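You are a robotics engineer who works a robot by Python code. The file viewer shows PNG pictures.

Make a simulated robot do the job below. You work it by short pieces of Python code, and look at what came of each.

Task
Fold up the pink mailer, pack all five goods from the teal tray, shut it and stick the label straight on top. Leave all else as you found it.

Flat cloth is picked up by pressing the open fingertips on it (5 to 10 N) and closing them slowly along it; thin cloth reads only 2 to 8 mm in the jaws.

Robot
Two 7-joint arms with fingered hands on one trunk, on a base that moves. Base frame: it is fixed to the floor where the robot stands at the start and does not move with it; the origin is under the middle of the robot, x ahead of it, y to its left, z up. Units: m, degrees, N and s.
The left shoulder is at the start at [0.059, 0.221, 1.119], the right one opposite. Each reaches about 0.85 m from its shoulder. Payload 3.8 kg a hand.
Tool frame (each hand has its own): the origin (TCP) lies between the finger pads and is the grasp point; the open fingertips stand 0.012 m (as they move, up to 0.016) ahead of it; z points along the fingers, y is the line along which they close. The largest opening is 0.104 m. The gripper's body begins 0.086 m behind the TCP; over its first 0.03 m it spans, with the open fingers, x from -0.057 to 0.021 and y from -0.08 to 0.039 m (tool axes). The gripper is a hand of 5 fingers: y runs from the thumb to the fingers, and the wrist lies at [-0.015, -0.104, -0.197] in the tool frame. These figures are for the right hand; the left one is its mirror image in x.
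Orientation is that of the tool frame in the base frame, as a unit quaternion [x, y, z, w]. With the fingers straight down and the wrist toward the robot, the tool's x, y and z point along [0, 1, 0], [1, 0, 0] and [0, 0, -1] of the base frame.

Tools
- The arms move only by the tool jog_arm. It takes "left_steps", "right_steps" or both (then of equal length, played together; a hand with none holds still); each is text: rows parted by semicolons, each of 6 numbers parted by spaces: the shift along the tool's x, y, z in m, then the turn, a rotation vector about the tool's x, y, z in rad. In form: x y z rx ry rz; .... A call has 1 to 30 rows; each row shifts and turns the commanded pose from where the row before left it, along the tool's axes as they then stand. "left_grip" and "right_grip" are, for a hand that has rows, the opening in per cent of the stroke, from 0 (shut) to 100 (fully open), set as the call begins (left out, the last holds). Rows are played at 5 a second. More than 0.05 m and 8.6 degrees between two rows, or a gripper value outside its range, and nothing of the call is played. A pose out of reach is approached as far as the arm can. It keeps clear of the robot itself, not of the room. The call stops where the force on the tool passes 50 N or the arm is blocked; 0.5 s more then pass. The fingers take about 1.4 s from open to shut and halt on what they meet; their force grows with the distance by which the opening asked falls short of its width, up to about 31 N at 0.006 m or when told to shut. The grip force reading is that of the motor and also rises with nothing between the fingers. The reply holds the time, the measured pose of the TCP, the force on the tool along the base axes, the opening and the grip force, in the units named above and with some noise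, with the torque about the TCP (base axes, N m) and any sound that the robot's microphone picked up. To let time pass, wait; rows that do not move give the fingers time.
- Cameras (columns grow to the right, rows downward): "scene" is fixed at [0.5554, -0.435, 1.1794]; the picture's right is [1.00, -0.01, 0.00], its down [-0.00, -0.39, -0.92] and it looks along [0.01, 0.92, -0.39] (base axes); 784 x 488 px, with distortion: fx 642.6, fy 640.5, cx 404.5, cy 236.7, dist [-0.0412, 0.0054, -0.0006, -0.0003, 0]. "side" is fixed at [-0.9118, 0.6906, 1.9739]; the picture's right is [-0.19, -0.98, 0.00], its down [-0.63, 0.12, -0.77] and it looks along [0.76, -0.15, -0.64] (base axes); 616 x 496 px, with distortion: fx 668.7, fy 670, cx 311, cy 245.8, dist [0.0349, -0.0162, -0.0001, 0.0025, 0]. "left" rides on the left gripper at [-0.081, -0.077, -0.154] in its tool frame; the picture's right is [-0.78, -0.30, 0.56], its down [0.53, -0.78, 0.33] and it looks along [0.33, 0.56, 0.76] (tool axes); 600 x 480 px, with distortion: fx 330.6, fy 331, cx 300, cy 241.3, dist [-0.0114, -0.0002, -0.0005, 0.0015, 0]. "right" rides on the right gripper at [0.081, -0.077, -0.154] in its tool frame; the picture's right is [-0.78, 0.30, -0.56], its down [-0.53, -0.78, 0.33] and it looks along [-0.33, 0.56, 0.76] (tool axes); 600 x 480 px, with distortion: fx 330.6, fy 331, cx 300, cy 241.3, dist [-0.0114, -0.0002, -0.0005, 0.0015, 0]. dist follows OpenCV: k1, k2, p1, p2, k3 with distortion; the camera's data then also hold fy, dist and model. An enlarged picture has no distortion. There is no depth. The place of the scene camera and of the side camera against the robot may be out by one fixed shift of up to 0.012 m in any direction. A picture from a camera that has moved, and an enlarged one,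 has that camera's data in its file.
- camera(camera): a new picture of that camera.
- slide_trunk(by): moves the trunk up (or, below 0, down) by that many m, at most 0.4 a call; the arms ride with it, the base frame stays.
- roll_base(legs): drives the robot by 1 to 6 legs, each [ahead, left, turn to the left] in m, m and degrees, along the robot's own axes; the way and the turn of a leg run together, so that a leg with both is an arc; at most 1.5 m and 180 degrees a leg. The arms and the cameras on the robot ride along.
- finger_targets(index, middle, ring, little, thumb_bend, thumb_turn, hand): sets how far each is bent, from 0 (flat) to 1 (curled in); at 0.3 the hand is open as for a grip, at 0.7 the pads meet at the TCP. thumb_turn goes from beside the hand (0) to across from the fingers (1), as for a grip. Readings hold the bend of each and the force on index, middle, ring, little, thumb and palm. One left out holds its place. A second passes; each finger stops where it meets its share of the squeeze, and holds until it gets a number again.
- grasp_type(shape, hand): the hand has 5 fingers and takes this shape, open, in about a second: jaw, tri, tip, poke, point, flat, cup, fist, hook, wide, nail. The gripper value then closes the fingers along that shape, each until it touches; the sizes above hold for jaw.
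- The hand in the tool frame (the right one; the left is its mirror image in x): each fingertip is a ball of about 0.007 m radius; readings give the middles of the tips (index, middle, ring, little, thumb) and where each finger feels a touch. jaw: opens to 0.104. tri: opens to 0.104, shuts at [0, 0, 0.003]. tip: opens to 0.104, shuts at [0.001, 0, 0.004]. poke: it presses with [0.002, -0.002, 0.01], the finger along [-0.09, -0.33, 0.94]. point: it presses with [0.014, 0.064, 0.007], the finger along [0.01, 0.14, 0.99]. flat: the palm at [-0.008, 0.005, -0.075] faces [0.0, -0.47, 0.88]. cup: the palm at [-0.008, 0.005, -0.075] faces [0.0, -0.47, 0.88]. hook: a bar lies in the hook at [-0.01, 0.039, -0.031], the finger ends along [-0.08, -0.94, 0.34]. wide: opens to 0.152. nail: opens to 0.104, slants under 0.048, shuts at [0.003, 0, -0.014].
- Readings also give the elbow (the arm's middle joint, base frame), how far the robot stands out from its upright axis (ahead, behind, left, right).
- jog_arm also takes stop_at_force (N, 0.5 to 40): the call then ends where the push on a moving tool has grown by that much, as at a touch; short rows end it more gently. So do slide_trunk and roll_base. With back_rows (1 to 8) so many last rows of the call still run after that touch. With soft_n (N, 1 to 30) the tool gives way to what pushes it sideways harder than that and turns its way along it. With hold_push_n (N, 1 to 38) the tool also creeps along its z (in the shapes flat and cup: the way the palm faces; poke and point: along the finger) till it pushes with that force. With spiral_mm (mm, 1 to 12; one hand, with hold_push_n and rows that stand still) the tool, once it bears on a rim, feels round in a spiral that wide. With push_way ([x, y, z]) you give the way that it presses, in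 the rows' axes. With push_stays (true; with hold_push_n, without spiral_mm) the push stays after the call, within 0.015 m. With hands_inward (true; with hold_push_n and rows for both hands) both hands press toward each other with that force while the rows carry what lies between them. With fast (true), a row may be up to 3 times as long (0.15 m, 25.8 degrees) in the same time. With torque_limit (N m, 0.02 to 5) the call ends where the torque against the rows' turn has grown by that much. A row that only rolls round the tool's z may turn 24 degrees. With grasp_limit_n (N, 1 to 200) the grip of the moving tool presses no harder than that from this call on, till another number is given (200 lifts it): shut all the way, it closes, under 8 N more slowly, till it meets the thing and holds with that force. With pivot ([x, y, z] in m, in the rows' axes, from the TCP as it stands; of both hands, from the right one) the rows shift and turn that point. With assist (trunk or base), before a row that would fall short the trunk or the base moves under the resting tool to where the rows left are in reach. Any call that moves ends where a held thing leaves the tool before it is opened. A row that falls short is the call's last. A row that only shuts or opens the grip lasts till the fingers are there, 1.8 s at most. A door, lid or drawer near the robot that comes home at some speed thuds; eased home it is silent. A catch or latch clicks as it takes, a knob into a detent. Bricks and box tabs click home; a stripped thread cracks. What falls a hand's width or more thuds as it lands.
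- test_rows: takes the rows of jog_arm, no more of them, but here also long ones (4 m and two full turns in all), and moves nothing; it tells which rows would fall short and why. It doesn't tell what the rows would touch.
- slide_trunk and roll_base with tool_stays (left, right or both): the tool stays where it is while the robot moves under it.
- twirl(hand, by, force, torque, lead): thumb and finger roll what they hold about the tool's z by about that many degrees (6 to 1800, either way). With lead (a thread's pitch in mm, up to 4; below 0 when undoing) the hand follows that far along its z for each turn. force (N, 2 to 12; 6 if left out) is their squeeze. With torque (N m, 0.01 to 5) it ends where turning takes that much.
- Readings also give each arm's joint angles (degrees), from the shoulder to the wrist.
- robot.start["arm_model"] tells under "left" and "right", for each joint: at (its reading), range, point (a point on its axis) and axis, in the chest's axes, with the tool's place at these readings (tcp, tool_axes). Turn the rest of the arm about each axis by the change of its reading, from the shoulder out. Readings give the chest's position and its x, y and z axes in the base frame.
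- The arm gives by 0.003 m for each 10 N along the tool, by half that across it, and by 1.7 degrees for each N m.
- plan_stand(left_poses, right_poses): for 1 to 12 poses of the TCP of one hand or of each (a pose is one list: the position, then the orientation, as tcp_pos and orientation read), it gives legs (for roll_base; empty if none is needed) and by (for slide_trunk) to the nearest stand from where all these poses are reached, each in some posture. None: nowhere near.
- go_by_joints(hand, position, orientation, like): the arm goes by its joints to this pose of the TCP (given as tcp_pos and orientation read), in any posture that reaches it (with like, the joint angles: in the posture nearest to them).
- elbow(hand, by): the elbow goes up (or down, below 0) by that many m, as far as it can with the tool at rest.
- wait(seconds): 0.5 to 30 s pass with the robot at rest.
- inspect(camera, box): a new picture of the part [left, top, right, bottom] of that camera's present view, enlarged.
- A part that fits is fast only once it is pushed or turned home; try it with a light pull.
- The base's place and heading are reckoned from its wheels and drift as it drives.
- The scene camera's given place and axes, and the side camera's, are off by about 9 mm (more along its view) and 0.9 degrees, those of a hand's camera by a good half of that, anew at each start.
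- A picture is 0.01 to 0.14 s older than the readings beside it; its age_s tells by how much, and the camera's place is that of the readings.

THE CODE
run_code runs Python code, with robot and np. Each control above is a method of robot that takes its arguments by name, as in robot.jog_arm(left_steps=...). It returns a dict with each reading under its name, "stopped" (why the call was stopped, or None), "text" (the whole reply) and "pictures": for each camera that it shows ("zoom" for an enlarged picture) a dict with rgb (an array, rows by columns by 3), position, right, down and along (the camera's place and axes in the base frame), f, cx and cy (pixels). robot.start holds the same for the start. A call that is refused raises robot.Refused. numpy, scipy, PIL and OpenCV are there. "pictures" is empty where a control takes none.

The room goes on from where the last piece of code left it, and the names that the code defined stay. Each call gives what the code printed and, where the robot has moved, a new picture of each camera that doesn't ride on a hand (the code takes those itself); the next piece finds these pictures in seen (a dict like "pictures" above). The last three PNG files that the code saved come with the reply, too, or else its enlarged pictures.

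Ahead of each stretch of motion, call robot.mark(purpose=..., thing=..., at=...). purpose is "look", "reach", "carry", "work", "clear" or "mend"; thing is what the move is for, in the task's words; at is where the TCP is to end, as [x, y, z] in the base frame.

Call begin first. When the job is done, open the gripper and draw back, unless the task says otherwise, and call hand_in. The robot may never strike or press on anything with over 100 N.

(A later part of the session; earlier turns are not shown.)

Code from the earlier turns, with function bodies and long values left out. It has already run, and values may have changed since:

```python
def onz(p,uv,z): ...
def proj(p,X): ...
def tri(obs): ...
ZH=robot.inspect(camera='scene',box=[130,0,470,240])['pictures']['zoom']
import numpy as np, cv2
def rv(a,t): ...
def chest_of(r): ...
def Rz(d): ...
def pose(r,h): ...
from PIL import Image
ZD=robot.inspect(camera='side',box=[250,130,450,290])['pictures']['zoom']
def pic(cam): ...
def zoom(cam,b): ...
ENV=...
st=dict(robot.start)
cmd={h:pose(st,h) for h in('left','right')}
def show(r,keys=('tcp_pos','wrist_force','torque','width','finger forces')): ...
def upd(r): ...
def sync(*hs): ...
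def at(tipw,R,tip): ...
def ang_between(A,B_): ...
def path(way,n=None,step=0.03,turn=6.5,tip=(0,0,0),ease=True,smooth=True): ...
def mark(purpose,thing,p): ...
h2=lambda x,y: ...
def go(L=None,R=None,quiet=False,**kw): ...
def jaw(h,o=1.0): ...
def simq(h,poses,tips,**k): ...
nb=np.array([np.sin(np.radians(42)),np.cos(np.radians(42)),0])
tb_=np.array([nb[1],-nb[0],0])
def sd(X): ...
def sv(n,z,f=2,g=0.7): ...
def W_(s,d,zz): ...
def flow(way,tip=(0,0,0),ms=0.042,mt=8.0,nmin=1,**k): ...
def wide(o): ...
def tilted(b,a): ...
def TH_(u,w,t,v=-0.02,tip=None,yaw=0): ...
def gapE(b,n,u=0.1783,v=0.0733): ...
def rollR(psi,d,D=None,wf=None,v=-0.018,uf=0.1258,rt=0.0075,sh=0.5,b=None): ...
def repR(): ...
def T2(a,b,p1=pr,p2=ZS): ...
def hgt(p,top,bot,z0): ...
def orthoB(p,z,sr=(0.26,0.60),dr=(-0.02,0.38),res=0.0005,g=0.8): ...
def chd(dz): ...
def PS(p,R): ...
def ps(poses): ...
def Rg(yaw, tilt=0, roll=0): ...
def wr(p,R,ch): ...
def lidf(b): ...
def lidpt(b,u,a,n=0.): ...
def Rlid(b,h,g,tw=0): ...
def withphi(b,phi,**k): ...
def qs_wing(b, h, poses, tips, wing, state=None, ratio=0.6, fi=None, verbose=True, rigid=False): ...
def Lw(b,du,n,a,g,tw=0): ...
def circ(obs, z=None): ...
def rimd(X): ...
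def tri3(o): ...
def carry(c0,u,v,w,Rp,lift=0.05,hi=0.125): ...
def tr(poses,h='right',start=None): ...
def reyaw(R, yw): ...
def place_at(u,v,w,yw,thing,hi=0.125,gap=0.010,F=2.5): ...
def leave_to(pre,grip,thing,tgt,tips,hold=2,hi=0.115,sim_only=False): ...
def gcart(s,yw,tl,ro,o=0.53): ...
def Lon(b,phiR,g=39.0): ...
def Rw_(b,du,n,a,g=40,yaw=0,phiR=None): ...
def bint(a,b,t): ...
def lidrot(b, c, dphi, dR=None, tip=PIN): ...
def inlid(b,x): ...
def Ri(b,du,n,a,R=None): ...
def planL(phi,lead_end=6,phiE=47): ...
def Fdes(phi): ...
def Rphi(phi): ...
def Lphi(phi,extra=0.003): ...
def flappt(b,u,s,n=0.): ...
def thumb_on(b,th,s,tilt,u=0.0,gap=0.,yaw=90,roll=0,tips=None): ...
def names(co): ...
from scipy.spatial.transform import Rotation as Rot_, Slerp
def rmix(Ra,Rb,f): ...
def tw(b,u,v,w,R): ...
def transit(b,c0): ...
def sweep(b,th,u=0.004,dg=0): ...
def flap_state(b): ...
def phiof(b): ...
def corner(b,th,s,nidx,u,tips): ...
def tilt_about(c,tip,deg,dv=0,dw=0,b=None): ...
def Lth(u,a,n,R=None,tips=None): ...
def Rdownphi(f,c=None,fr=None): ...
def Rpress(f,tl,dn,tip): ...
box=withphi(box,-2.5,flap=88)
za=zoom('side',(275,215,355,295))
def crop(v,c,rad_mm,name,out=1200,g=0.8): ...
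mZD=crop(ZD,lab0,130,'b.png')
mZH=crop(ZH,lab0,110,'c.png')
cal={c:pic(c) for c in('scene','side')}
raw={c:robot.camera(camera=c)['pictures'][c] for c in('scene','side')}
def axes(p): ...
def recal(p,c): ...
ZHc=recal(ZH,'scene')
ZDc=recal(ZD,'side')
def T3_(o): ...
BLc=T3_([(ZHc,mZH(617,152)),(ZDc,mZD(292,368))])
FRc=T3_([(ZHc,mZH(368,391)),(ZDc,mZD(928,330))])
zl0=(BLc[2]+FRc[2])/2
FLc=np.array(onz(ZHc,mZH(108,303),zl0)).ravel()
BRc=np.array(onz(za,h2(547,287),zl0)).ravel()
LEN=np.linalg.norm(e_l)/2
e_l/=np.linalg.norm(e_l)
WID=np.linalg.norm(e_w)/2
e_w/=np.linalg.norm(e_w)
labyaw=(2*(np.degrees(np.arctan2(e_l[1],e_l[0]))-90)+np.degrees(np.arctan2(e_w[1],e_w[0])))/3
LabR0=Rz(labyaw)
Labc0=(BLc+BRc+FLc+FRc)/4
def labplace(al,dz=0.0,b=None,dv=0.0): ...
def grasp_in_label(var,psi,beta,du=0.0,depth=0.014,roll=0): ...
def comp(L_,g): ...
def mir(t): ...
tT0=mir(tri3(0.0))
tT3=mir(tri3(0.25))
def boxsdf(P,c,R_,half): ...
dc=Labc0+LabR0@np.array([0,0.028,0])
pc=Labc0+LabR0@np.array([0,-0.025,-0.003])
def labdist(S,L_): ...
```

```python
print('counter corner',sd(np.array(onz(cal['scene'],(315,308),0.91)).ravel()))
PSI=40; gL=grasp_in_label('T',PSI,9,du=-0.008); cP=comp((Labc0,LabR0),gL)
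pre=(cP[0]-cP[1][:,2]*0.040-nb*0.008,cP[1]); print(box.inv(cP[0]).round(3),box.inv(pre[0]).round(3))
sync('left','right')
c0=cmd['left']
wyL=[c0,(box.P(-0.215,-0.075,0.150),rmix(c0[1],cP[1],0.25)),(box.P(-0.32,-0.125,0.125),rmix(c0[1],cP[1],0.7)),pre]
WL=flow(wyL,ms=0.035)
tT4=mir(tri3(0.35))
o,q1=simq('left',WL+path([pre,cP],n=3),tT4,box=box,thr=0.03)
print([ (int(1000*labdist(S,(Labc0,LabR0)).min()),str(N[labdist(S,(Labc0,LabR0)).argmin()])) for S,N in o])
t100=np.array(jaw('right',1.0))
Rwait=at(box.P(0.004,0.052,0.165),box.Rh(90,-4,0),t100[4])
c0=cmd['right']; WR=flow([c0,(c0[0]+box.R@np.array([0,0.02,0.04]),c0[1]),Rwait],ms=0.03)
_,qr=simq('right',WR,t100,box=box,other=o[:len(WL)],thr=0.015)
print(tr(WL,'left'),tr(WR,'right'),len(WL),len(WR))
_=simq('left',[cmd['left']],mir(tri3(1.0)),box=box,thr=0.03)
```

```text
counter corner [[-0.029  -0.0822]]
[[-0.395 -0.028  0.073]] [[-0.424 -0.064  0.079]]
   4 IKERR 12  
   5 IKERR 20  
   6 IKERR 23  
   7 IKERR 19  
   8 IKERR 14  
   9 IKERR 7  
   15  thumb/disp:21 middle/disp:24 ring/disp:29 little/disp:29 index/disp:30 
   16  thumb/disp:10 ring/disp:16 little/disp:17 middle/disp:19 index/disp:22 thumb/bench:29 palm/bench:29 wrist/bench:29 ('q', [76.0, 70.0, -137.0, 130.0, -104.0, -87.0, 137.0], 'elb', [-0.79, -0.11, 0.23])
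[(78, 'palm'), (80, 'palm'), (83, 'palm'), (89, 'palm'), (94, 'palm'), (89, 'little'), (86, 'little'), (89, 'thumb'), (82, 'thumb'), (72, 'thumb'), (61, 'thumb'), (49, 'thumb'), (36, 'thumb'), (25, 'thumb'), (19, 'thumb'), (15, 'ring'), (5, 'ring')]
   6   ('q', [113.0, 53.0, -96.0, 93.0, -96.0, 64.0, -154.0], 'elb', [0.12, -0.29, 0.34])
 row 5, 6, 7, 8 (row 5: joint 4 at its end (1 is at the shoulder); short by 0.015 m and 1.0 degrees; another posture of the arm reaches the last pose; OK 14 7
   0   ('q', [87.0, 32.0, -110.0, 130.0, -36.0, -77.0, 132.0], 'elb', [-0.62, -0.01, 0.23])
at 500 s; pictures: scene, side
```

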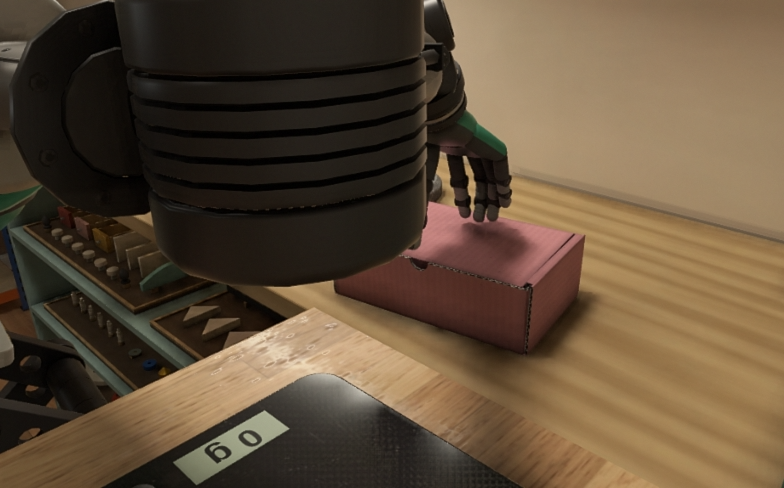

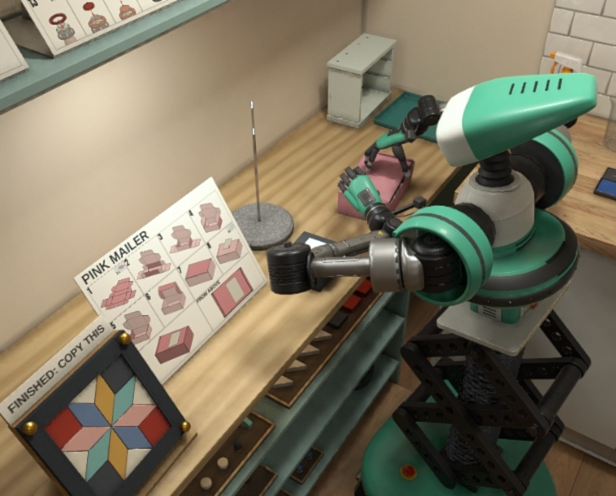

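```python
ch_=chest_of(st); print(ch_)
for dz in(0.07,0.10):
    ch2=(ch_[0]+np.array([0,0,dz]),ch_[1])
    for stay in(True,):
        c0=cmd['left'] if stay else (cmd['left'][0]+[0,0,dz],cmd['left'][1])
        wyL=[c0,(box.P(-0.215,-0.065,0.145),rmix(c0[1],cP[1],0.3)),(box.P(-0.32,-0.105,0.115),rmix(c0[1],cP[1],0.75)),pre]
        WL=flow(wyL,ms=0.035); print('dz',dz)
        _,qa=simq('left',[c0],tT4,chest=ch2,verbose=False)
        o,q1=simq('left',WL+path([pre,cP],n=3),tT4,box=box,thr=0.025,chest=ch2,q0=qa)
        print([ int(1000*labdist(S,(Labc0,LabR0)).min()) for S,N in o])
        gA=grasp_in_label('T',PSI,-4.6,du=-0.008); cQ=comp(labplace(32),gA)
        W2=flow([cP,(cP[0]+[0,0,0.045],cP[1]),(box.P(-0.25,-0.05,0.15),rmix(cP[1],cQ[1],0.3)),(cQ[0]+[0,0,0.03],cQ[1]),cQ])
        _,q2=simq('left',W2,tT0,q0=q1,chest=ch2,box=box,thr=0.025)
```

```text
(array([0.1098, 0.0867, 1.1264]), array([[ 0.759 , -0.6376,  0.1321],
       [ 0.6282,  0.7704,  0.1092],
       [-0.1714,  0.0001,  0.9852]]))
dz 0.07
   14  thumb/disp:21 middle/disp:24 
   15  thumb/disp:10 ring/disp:16 little/disp:17 middle/disp:19 index/disp:22 ('q', [71.0, 55.0, -141.0, 115.0, -100.0, -99.0, 139.0], 'elb', [-0.74, -0.08, 0.26])
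[76, 74, 76, 80, 85, 73, 68, 64, 55, 49, 41, 33, 25, 19, 15, 5]
   0  thumb/disp:12 middle/disp:23 
   18   ('q', [59.0, -7.0, -104.0, 81.0, -57.0, -87.0, 123.0], 'elb', [-0.44, -0.1, 0.17])
dz 0.1
   14  thumb/disp:21 middle/disp:24 
   15  thumb/disp:10 ring/disp:16 little/disp:17 middle/disp:19 index/disp:22 ('q', [68.0, 50.0, -141.0, 108.0, -98.0, -103.0, 140.0], 'elb', [-0.72, -0.07, 0.27])
[76, 74, 76, 80, 85, 73, 68, 64, 55, 49, 41, 33, 25, 19, 15, 5]
   0  thumb/disp:12 middle/disp:23 
   18   ('q', [57.0, -8.0, -106.0, 75.0, -59.0, -87.0, 127.0], 'elb', [-0.44, -0.11, 0.2])
at 500 s; pictures: none, as the robot has not moved
```

```python
mark('reach','label',cP[0])
r=upd(robot.slide_trunk(by=0.07,tool_stays='left')); show(r)
r=upd(robot.grasp_type(shape='tri',hand='left')); show(r)
sync('left','right'); print(box.inv(cmd['left'][0]).round(3),box.inv(cmd['right'][0]).round(3),st['chest position'],st['left_fingertips'])
c0=cmd['left']
wyL=[c0,(box.P(-0.215,-0.065,0.145),rmix(c0[1],cP[1],0.3)),(box.P(-0.32,-0.110,0.115),rmix(c0[1],cP[1],0.75)),pre]
WL=flow(wyL,ms=0.035)
WR=flow([cmd['right'],Rwait],ms=0.02)
o,q1=simq('left',WL,mir(tri3(0.6)),box=box,thr=0.025); print([ int(1000*labdist(S,(Labc0,LabR0)).min()) for S,N in o])
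_,qr=simq('right',WR,t100,box=box,other=o,thr=0.015)
print(tr(WL+path([pre,cP],n=3),'left'),tr(WR,'right'),len(WL),len(WR))
```

```text
t 501.5 stopped: None
  left {'tcp_pos': [0.5007, 0.2936, 0.9655], 'wrist_force': [0.8, -0.8, 0.6], 'torque': [0.01, -0.01, 0.03], 'width': 0.0411, 'finger forces': [0.1, 0.0, 0.0, 0.1, 0.0, 0.0]}
  right {'tcp_pos': [0.6114, 0.1848, 0.9886], 'wrist_force': [-0.9, 0.2, -0.5], 'torque': [0.01, 0.01, 0.04], 'width': 0.103, 'finger forces': [0.0, 0.0, 0.0, 0.0, 0.1, 0.0]}
t 502.4 stopped: None
  left {'tcp_pos': [0.4996, 0.2935, 0.965], 'wrist_force': [0.6, -0.6, -0.4], 'torque': [-0.02, -0.01, 0.01], 'width': 0.0974, 'finger forces': [0.1, 0.0, 0.1, 0.0, 0.0, 0.1]}
  right {'tcp_pos': [0.6113, 0.1845, 0.9887], 'wrist_force': [0.3, 0.1, -0.8], 'torque': [-0.01, 0.01, -0.05], 'width': 0.103, 'finger forces': [0.0, 0.0, 0.0, 0.0, 0.1, 0.1]}
[[-0.153  0.     0.141]] [[ 0.    -0.029  0.164]] [0.0927, 0.0724, 1.1959] [[-0.009, 0.057, 0.0029], [0.0089, 0.0591, 0.0039], [0.0239, -0.0067, -0.051], [0.0374, -0.0096, -0.0579], [0.0002, -0.0589, 0.0013]]
   12   ('q', [68.0, 58.0, -145.0, 117.0, -104.0, -101.0, 139.0], 'elb', [-0.76, -0.11, 0.27])
[75, 74, 76, 81, 85, 74, 71, 69, 63, 57, 49, 41, 35]
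   8   ('q', [80.0, 48.0, -68.0, 89.0, -113.0, 68.0, -158.0], 'elb', [0.11, -0.29, 0.32])
OK OK 13 9
at 503 s; pictures: scene, side
```

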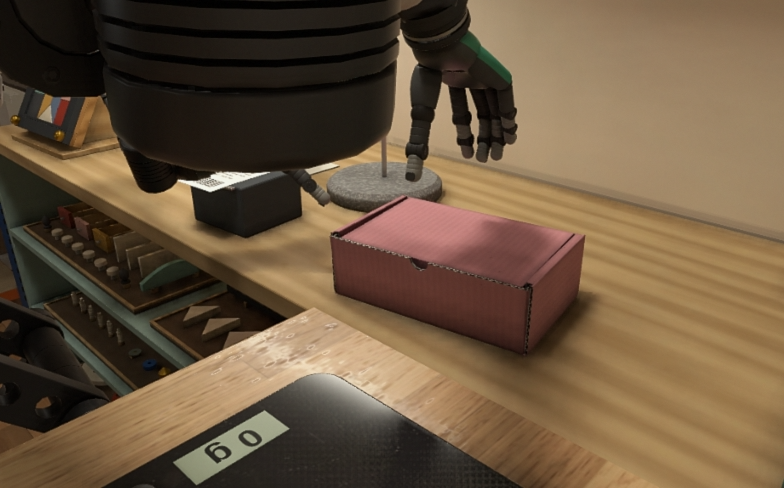

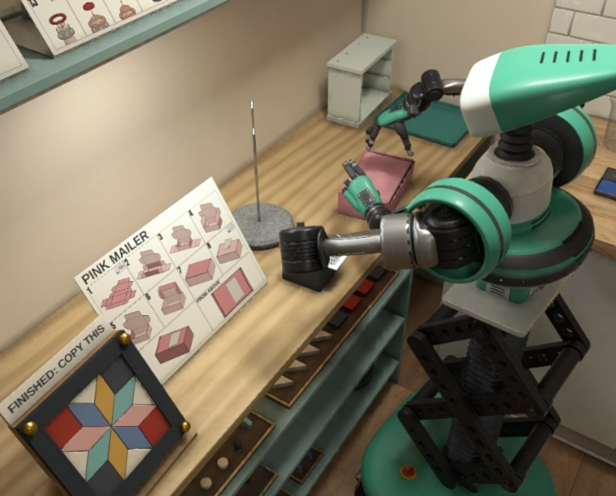

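```python
prA=pic('right')
r=go(L=WL,R=WR,left_grip=35)
pl=pic('left'); prB=pic('right')
def drawlab(p,L_,im=None,scale=2,col=(255,255,0)):
    im=cv2.resize(np.ascontiguousarray(p['rgb']),None,fx=scale,fy=scale,interpolation=cv2.INTER_CUBIC) if im is None else im
    C=[L_[0]+L_[1]@np.array([a*WID/2,b*LEN/2,0]) for a,b in[(-1,-1),(1,-1),(1,1),(-1,1)]]
    xy=np.array([np.array(proj(p,c)).ravel() for c in C]); cv2.polylines(im,[(((xy+0.5)*scale-0.5)*16).astype(np.int32)],True,col,1,cv2.LINE_AA,4); return im
Image.fromarray(drawlab(pl,(Labc0,LabR0))).save('a.png')
zsc=zoom('scene',(140,130,320,250)); Image.fromarray(drawlab(zsc,(Labc0,LabR0),col=(255,0,0))).save('b.png')
zsd=zoom('side',(285,215,365,295)); Image.fromarray(drawlab(zsd,(Labc0,LabR0),col=(255,0,0))).save('c.png')
```

```text
t 506.3 stopped: None
  left {'tcp_pos': [0.2378, 0.3882, 0.906], 'wrist_force': [-0.8, 0.3, -1.0], 'torque': [-0.02, -0.01, -0.01], 'width': 0.0352, 'finger forces': [0.0, 0.0, 0.1, 0.0, 0.0, 0.0]}
  right {'tcp_pos': [0.6922, 0.3003, 0.9874], 'wrist_force': [-0.1, 0.1, -0.4], 'torque': [0.05, 0.02, -0.01], 'width': 0.103, 'finger forces': [0.0, 0.0, 0.0, 0.0, 0.0, 0.1]}
  + left joints allow a turn about the tool's z of [120.0, -50.0]
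  + right joints allow a turn about the tool's z of [130.0, -10.0]
  err left [-0.7 -2.3  2.8] 0.2 elbow [-0.1159, 0.5215, 1.0865] [50.2, 66.7, -123.6, 116.9, -110.7, -91.2, 141.7]
  err right [-0.2  0.9  0.3] 0.4 elbow [0.5499, -0.0925, 1.1377] [76.3, 47.5, -64.3, 88.6, -114.7, 69.6, -158.7]
at 506 s; pictures: scene, side, a.png, b.png, c.png
```

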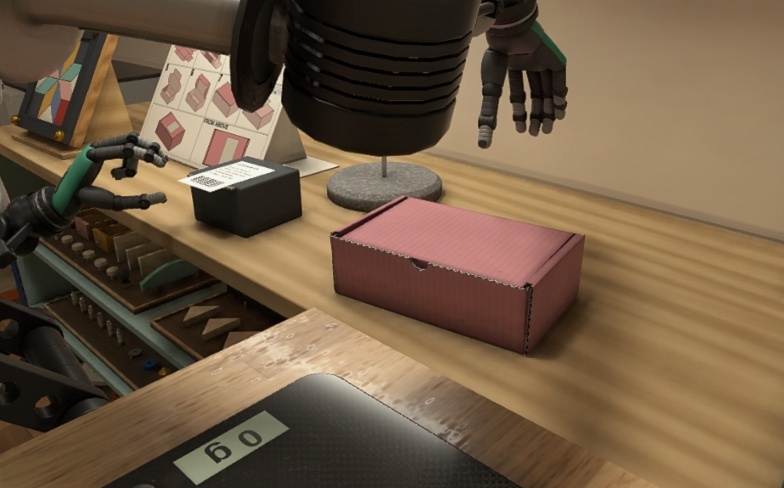

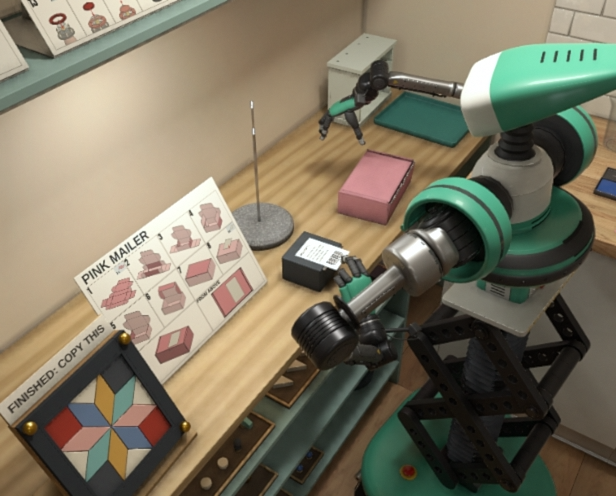

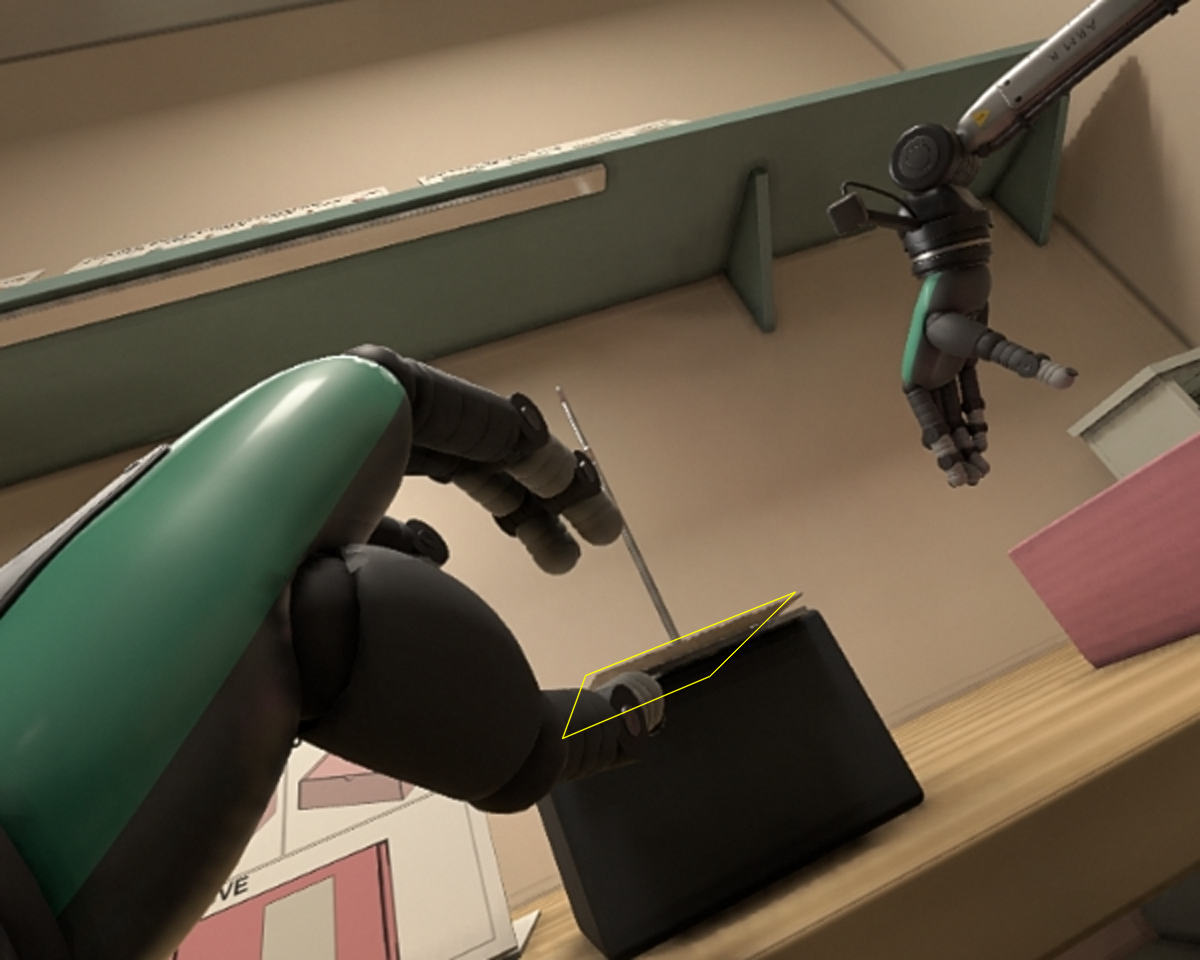

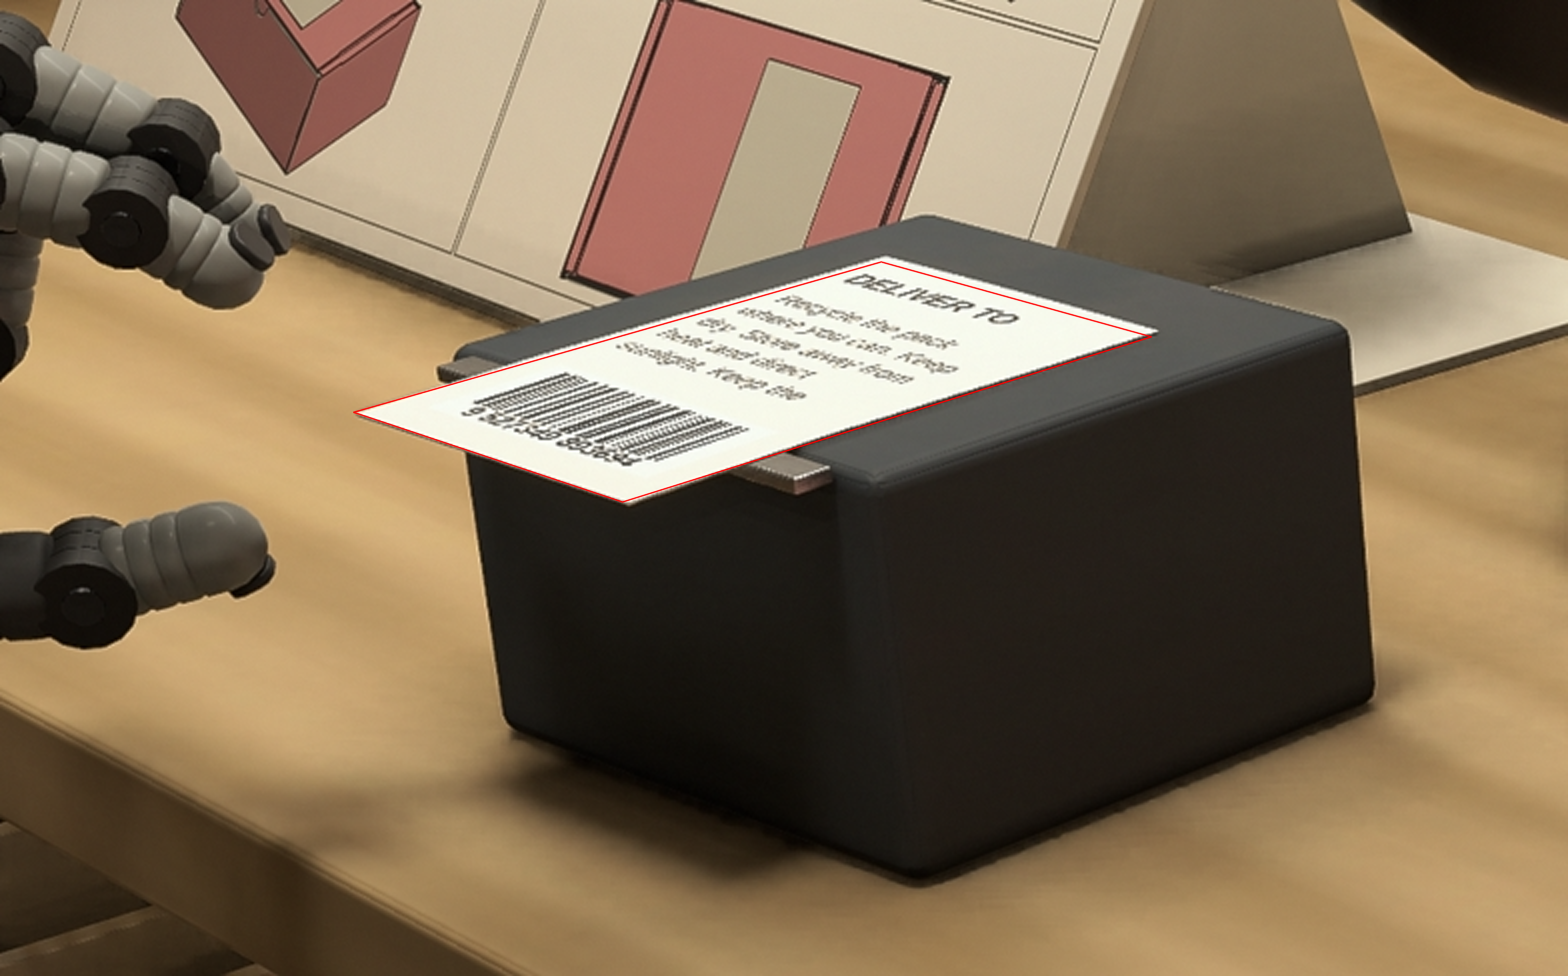

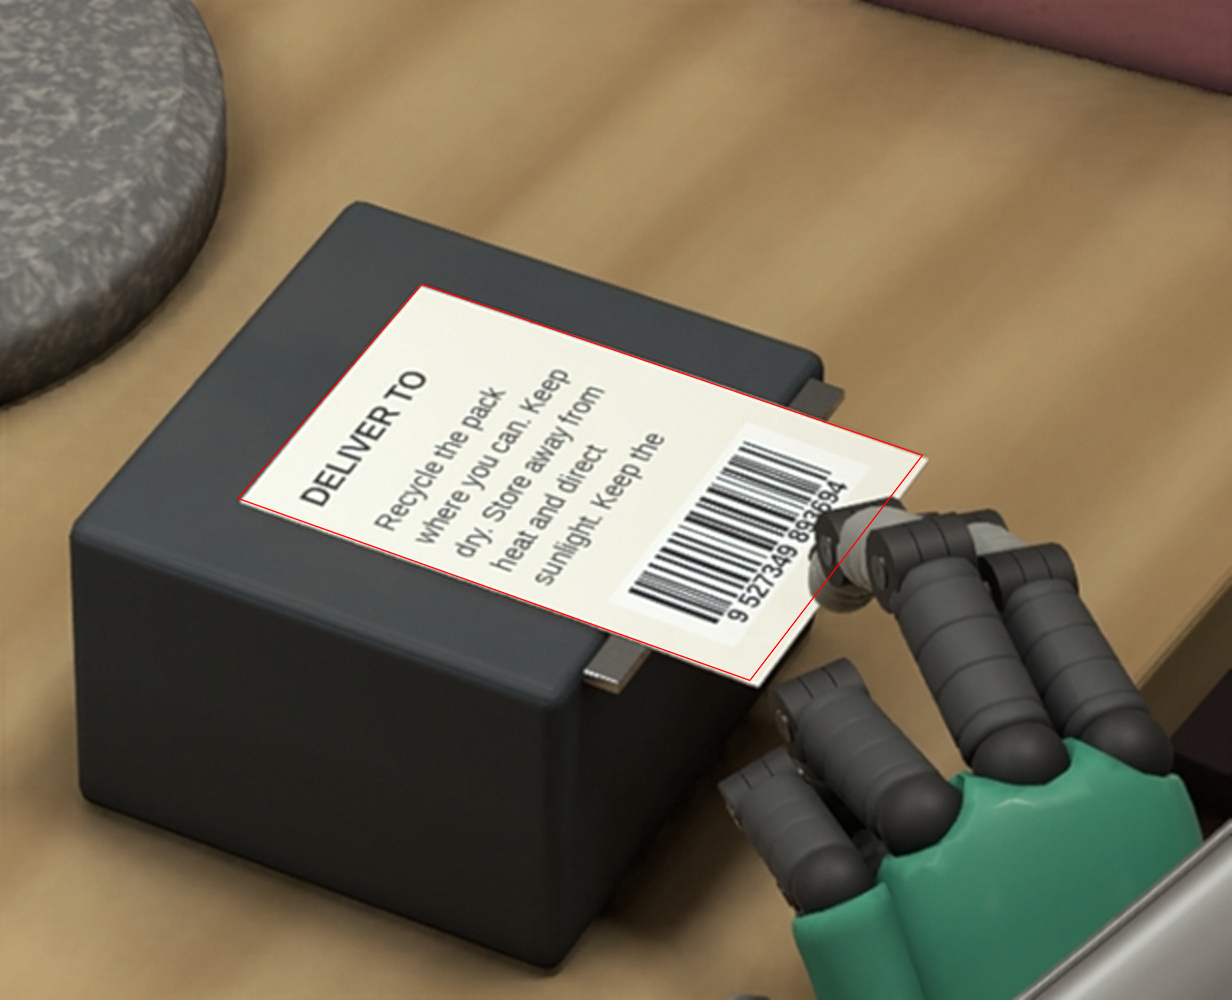

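```python
from scipy.optimize import least_squares
CORN={'FL':(-1,-1),'FR':(1,-1),'BR':(1,1),'BL':(-1,1)}
def fitlab(L0,obs,size=False,flat=False):
    def mk(x):
        R_=Rot_.from_rotvec([0,0,x[5]] if flat else x[3:6]).as_matrix()@L0[1]; return (L0[0]+x[:3],R_),(WID+(x[6] if size else 0),LEN+(x[7] if size else 0))
    def res(x):
        L_,(w_,l_)=mk(x); out=[]
        for p,xy,k in obs:
            X=L_[0]+L_[1]@np.array([CORN[k][0]*w_/2,CORN[k][1]*l_/2,0]); d=(X-p['position'])@p['along']
            out+=list((np.array(proj(p,X)).ravel()-np.array(xy))*d/p['f']*1000)
        return np.array(out+list(x*0.5))
    s_=least_squares(res,np.zeros(8)); L_,sz=mk(s_.x); print('label',L_[0].round(4),'size',np.round(sz,4),'res',s_.fun[:-8].round(1)); return L_,sz
ob=[(zsc,h2(*xy),k) for k,xy in dict(FL=(355,412),FR=(628,504),BR=(1158,330),BL=(885,256)).items()]+[(zsd,h2(*xy),k) for k,xy in dict(FL=(760,685),FR=(927,459),BR=(422,285),BL=(240,500)).items()]+[(pl,h2(802,593),'FR')]
(Labc0,LabR0),(WID,LEN)=fitlab((Labc0,LabR0),ob,size=True,flat=True); print(np.degrees(np.arctan2(LabR0[1,0],LabR0[0,0])))
sync('left','right')
gL=grasp_in_label('T',PSI,8,du=-0.012,depth=0.015); cP=comp((Labc0-[0,0,0.0004],LabR0),gL)
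tL=np.array(st['left_fingertips']); Wl=path([cmd['left'],cP],n=5)
o,_=simq('left',Wl,tL,thr=0.02); S,N=o[-1]; d_=labdist(S,(Labc0,LabR0)); print({n:int(1000*d_[N==n].min()) for n in('ring','little','thumb','index','middle')})
r=go(L=Wl,left_grip=24)
zsc=zoom('scene',(140,130,320,250)); sv('b.png',zsc)
zsd=zoom('side',(285,215,365,295)); sv('c.png',zsd)
zl_=zoom('left',(220,220,420,400)); sv('a.png',zl_,2,0.55)
p_,R_=pose(st,'left')
for t in st['left_fingertips']: print(((p_+R_@np.array(t)-Labc0)@LabR0+[0,LEN/2,0]).round(4))
```

```text
label [0.3191 0.4316 0.8962] size [0.0765 0.1143] res [-0.6  0.8 -0.5  0.3 -0.3  1.4 -0.4  1.4 -0.6 -1.   0.  -1.2 -0.6 -0.5 -0.5 -0.3 -0.9 -0.8]
-38.839400979868955
   3  thumb/disp:16 
   4  thumb/disp:10 ring/disp:16 little/disp:16 middle/disp:18 ('q', [52.0, 60.0, -120.0, 111.0, -106.0, -90.0, 143.0], 'elb', [-0.77, -0.13, 0.25])
{'ring': 8, 'little': 21, 'thumb': 18, 'index': 16, 'middle': 16}
t 507.7 stopped: None
  left {'tcp_pos': [0.2812, 0.408, 0.8969], 'wrist_force': [0.3, -0.1, 0.1], 'torque': [0.01, 0.0, 0.03], 'width': 0.0228, 'finger forces': [0.0, 0.1, 0.1, 0.0, 0.0, 0.1]}
  right {'tcp_pos': [0.6922, 0.3004, 0.9874], 'wrist_force': [0.5, -0.4, -0.9], 'torque': [-0.02, 0.01, -0.01], 'width': 0.103, 'finger forces': [0.1, 0.1, 0.0, 0.0, 0.0, 0.0]}
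  + left joints allow a turn about the tool's z of [110.0, -50.0]
  err left [0.8 2.3 0.7] 0.3 elbow [-0.091, 0.5211, 1.0706] [51.2, 60.7, -119.3, 110.7, -106.0, -89.7, 143.7]
[-0.0038  0.0136  0.0193]
[-0.0179  0.0257  0.0199]
[-0.0692 -0.0112  0.001 ]
[-0.0831 -0.0099  0.0008]
[-0.0145  0.0153 -0.0207]
at 508 s; pictures: scene, side, b.png, c.png, a.png
```

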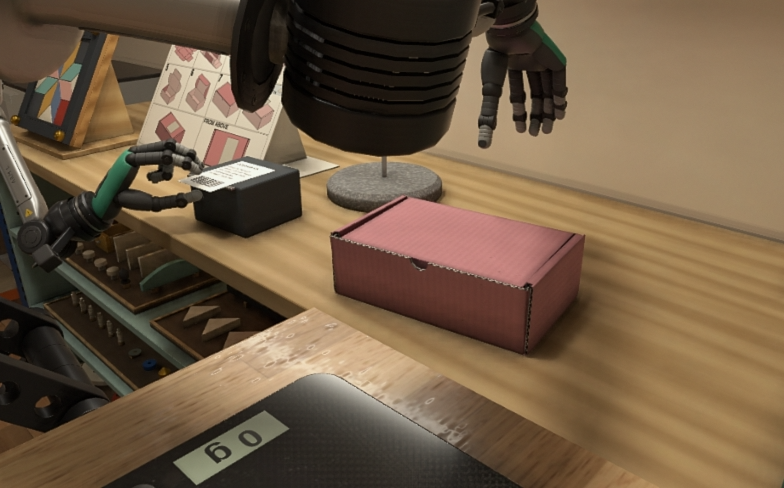

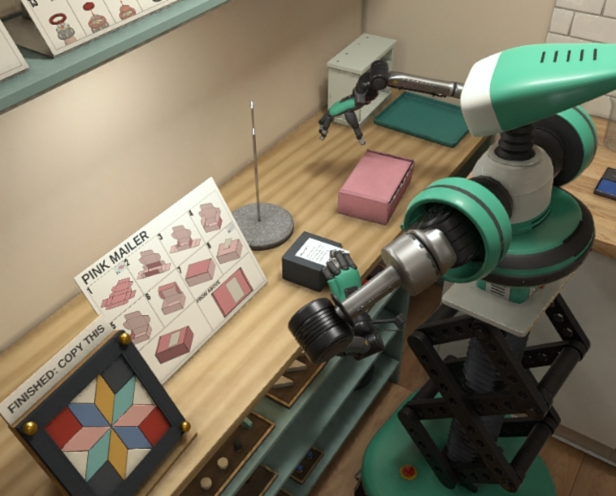

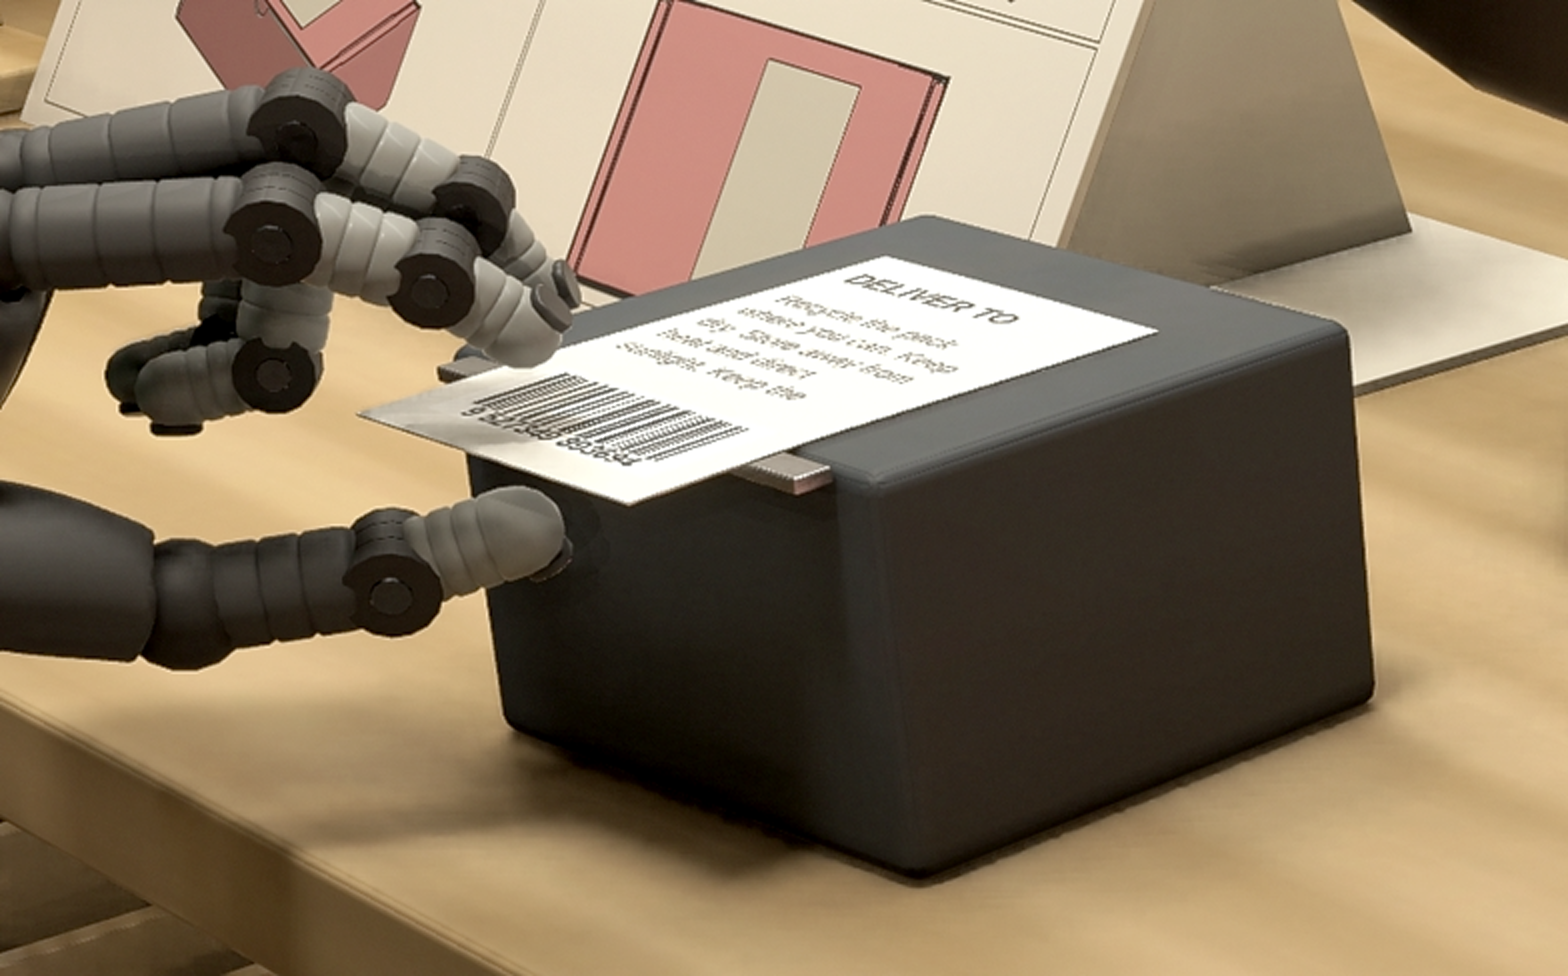

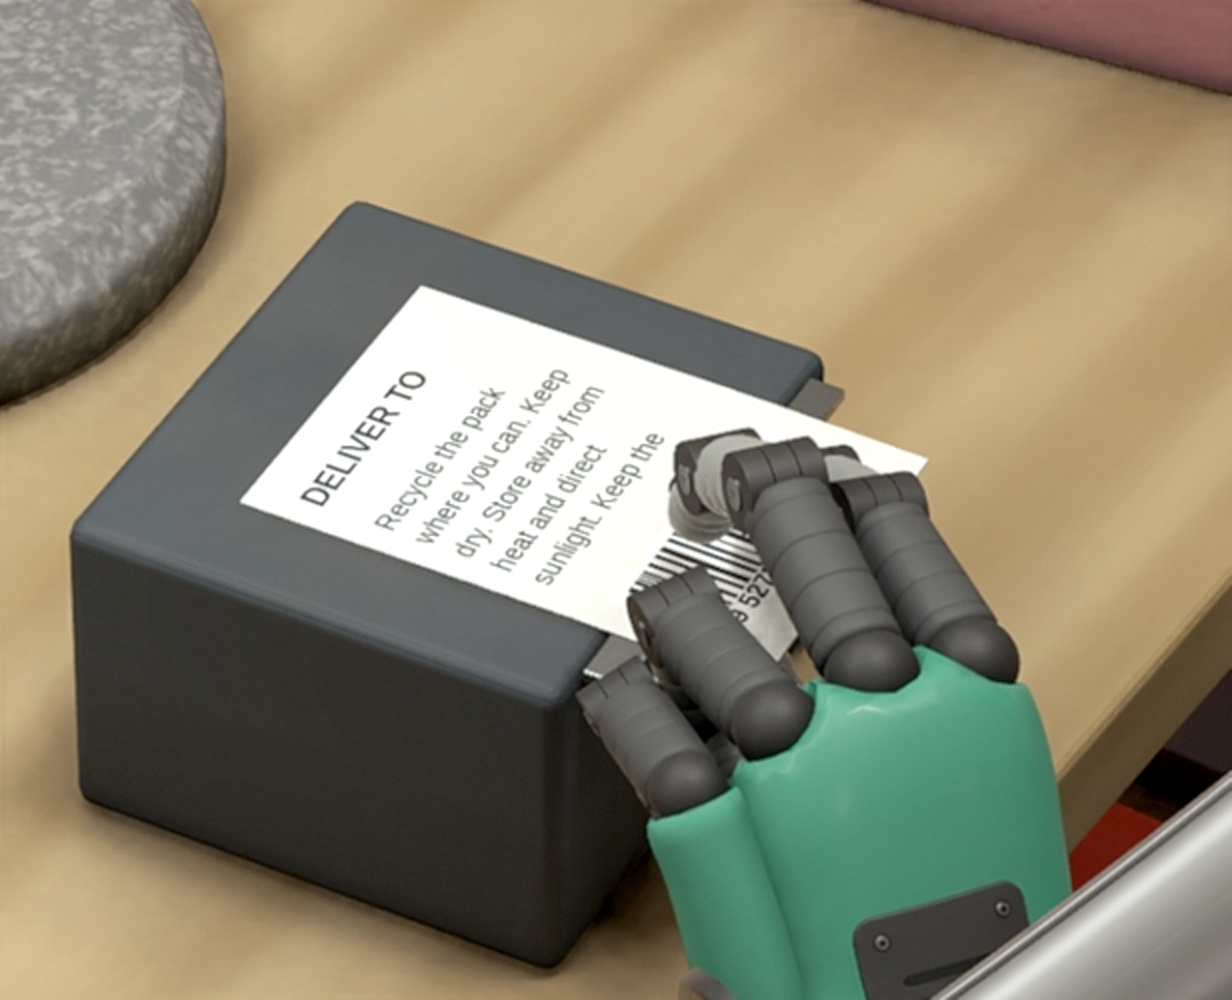

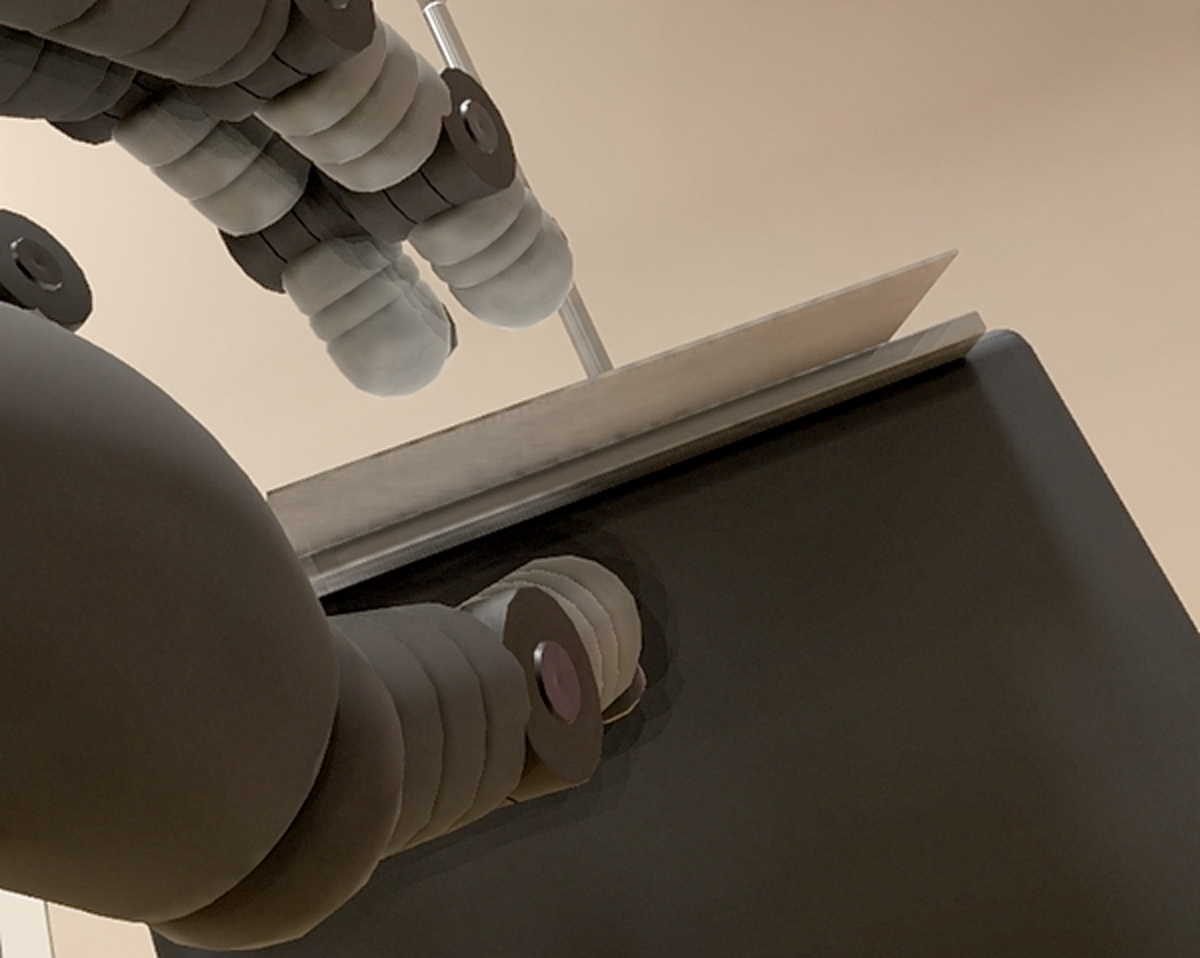

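```python
c0=cmd['left']; c1=(c0[0]-LabR0[:,1]*0.0025,c0[1])
r=go(L=[c1]*4,left_grip=0,grasp_limit_n=12)
zsc=zoom('scene',(140,130,320,250)); sv('b.png',zsc)
zl_=zoom('left',(220,220,420,400)); sv('a.png',zl_,2,0.55)
p_,R_=pose(st,'left'); print(st['left_fingertips'],st['left_grip_force'])
for t in st['left_fingertips']: print(((p_+R_@np.array(t)-Labc0)@LabR0+[0,LEN/2,0]).round(4))
```

```text
t 509.0 stopped: None
  left {'tcp_pos': [0.2787, 0.4039, 0.8965], 'wrist_force': [1.5, 0.3, 1.8], 'torque': [0.0, -0.03, 0.0], 'width': 0.0, 'finger forces': [5.8, 0.9, 0.0, 0.0, 1.1, 0.1]}
  right {'tcp_pos': [0.6922, 0.3001, 0.9875], 'wrist_force': [0.4, 0.1, -0.7], 'torque': [-0.01, -0.01, -0.03], 'width': 0.103, 'finger forces': [0.0, 0.1, 0.0, 0.0, 0.1, 0.0]}
  + left_mean force [0.12, -0.16, 0.57]
  + left_touch [[-0.0089, -0.0003, 0.0047], [0.0089, -0.0002, 0.0045], None, None, [-0.0014, -0.001, 0.0014]]
  + right_mean force [-0.13, -0.01, -0.04]
  + left joints allow a turn about the tool's z of [110.0, -50.0]
  err left [-0.2  0.1  0.3] 0.3 elbow [-0.0913, 0.5237, 1.0699] [51.0, 60.9, -119.4, 111.0, -106.2, -89.8, 143.4]
[[-0.0085, 0.004, 0.0054], [0.009, 0.0063, 0.0036], [0.0248, -0.0075, -0.0546], [0.0362, -0.0088, -0.0624], [0.0, -0.0085, 0.0032]] 12.2
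[-0.0038  0.0093  0.0035]
[-0.0182  0.0194  0.0061]
[-0.0685 -0.0163  0.0006]
[-0.0823 -0.015   0.0005]
[-0.0129  0.0118 -0.0085]
at 509 s; pictures: scene, side, b.png, a.png
```

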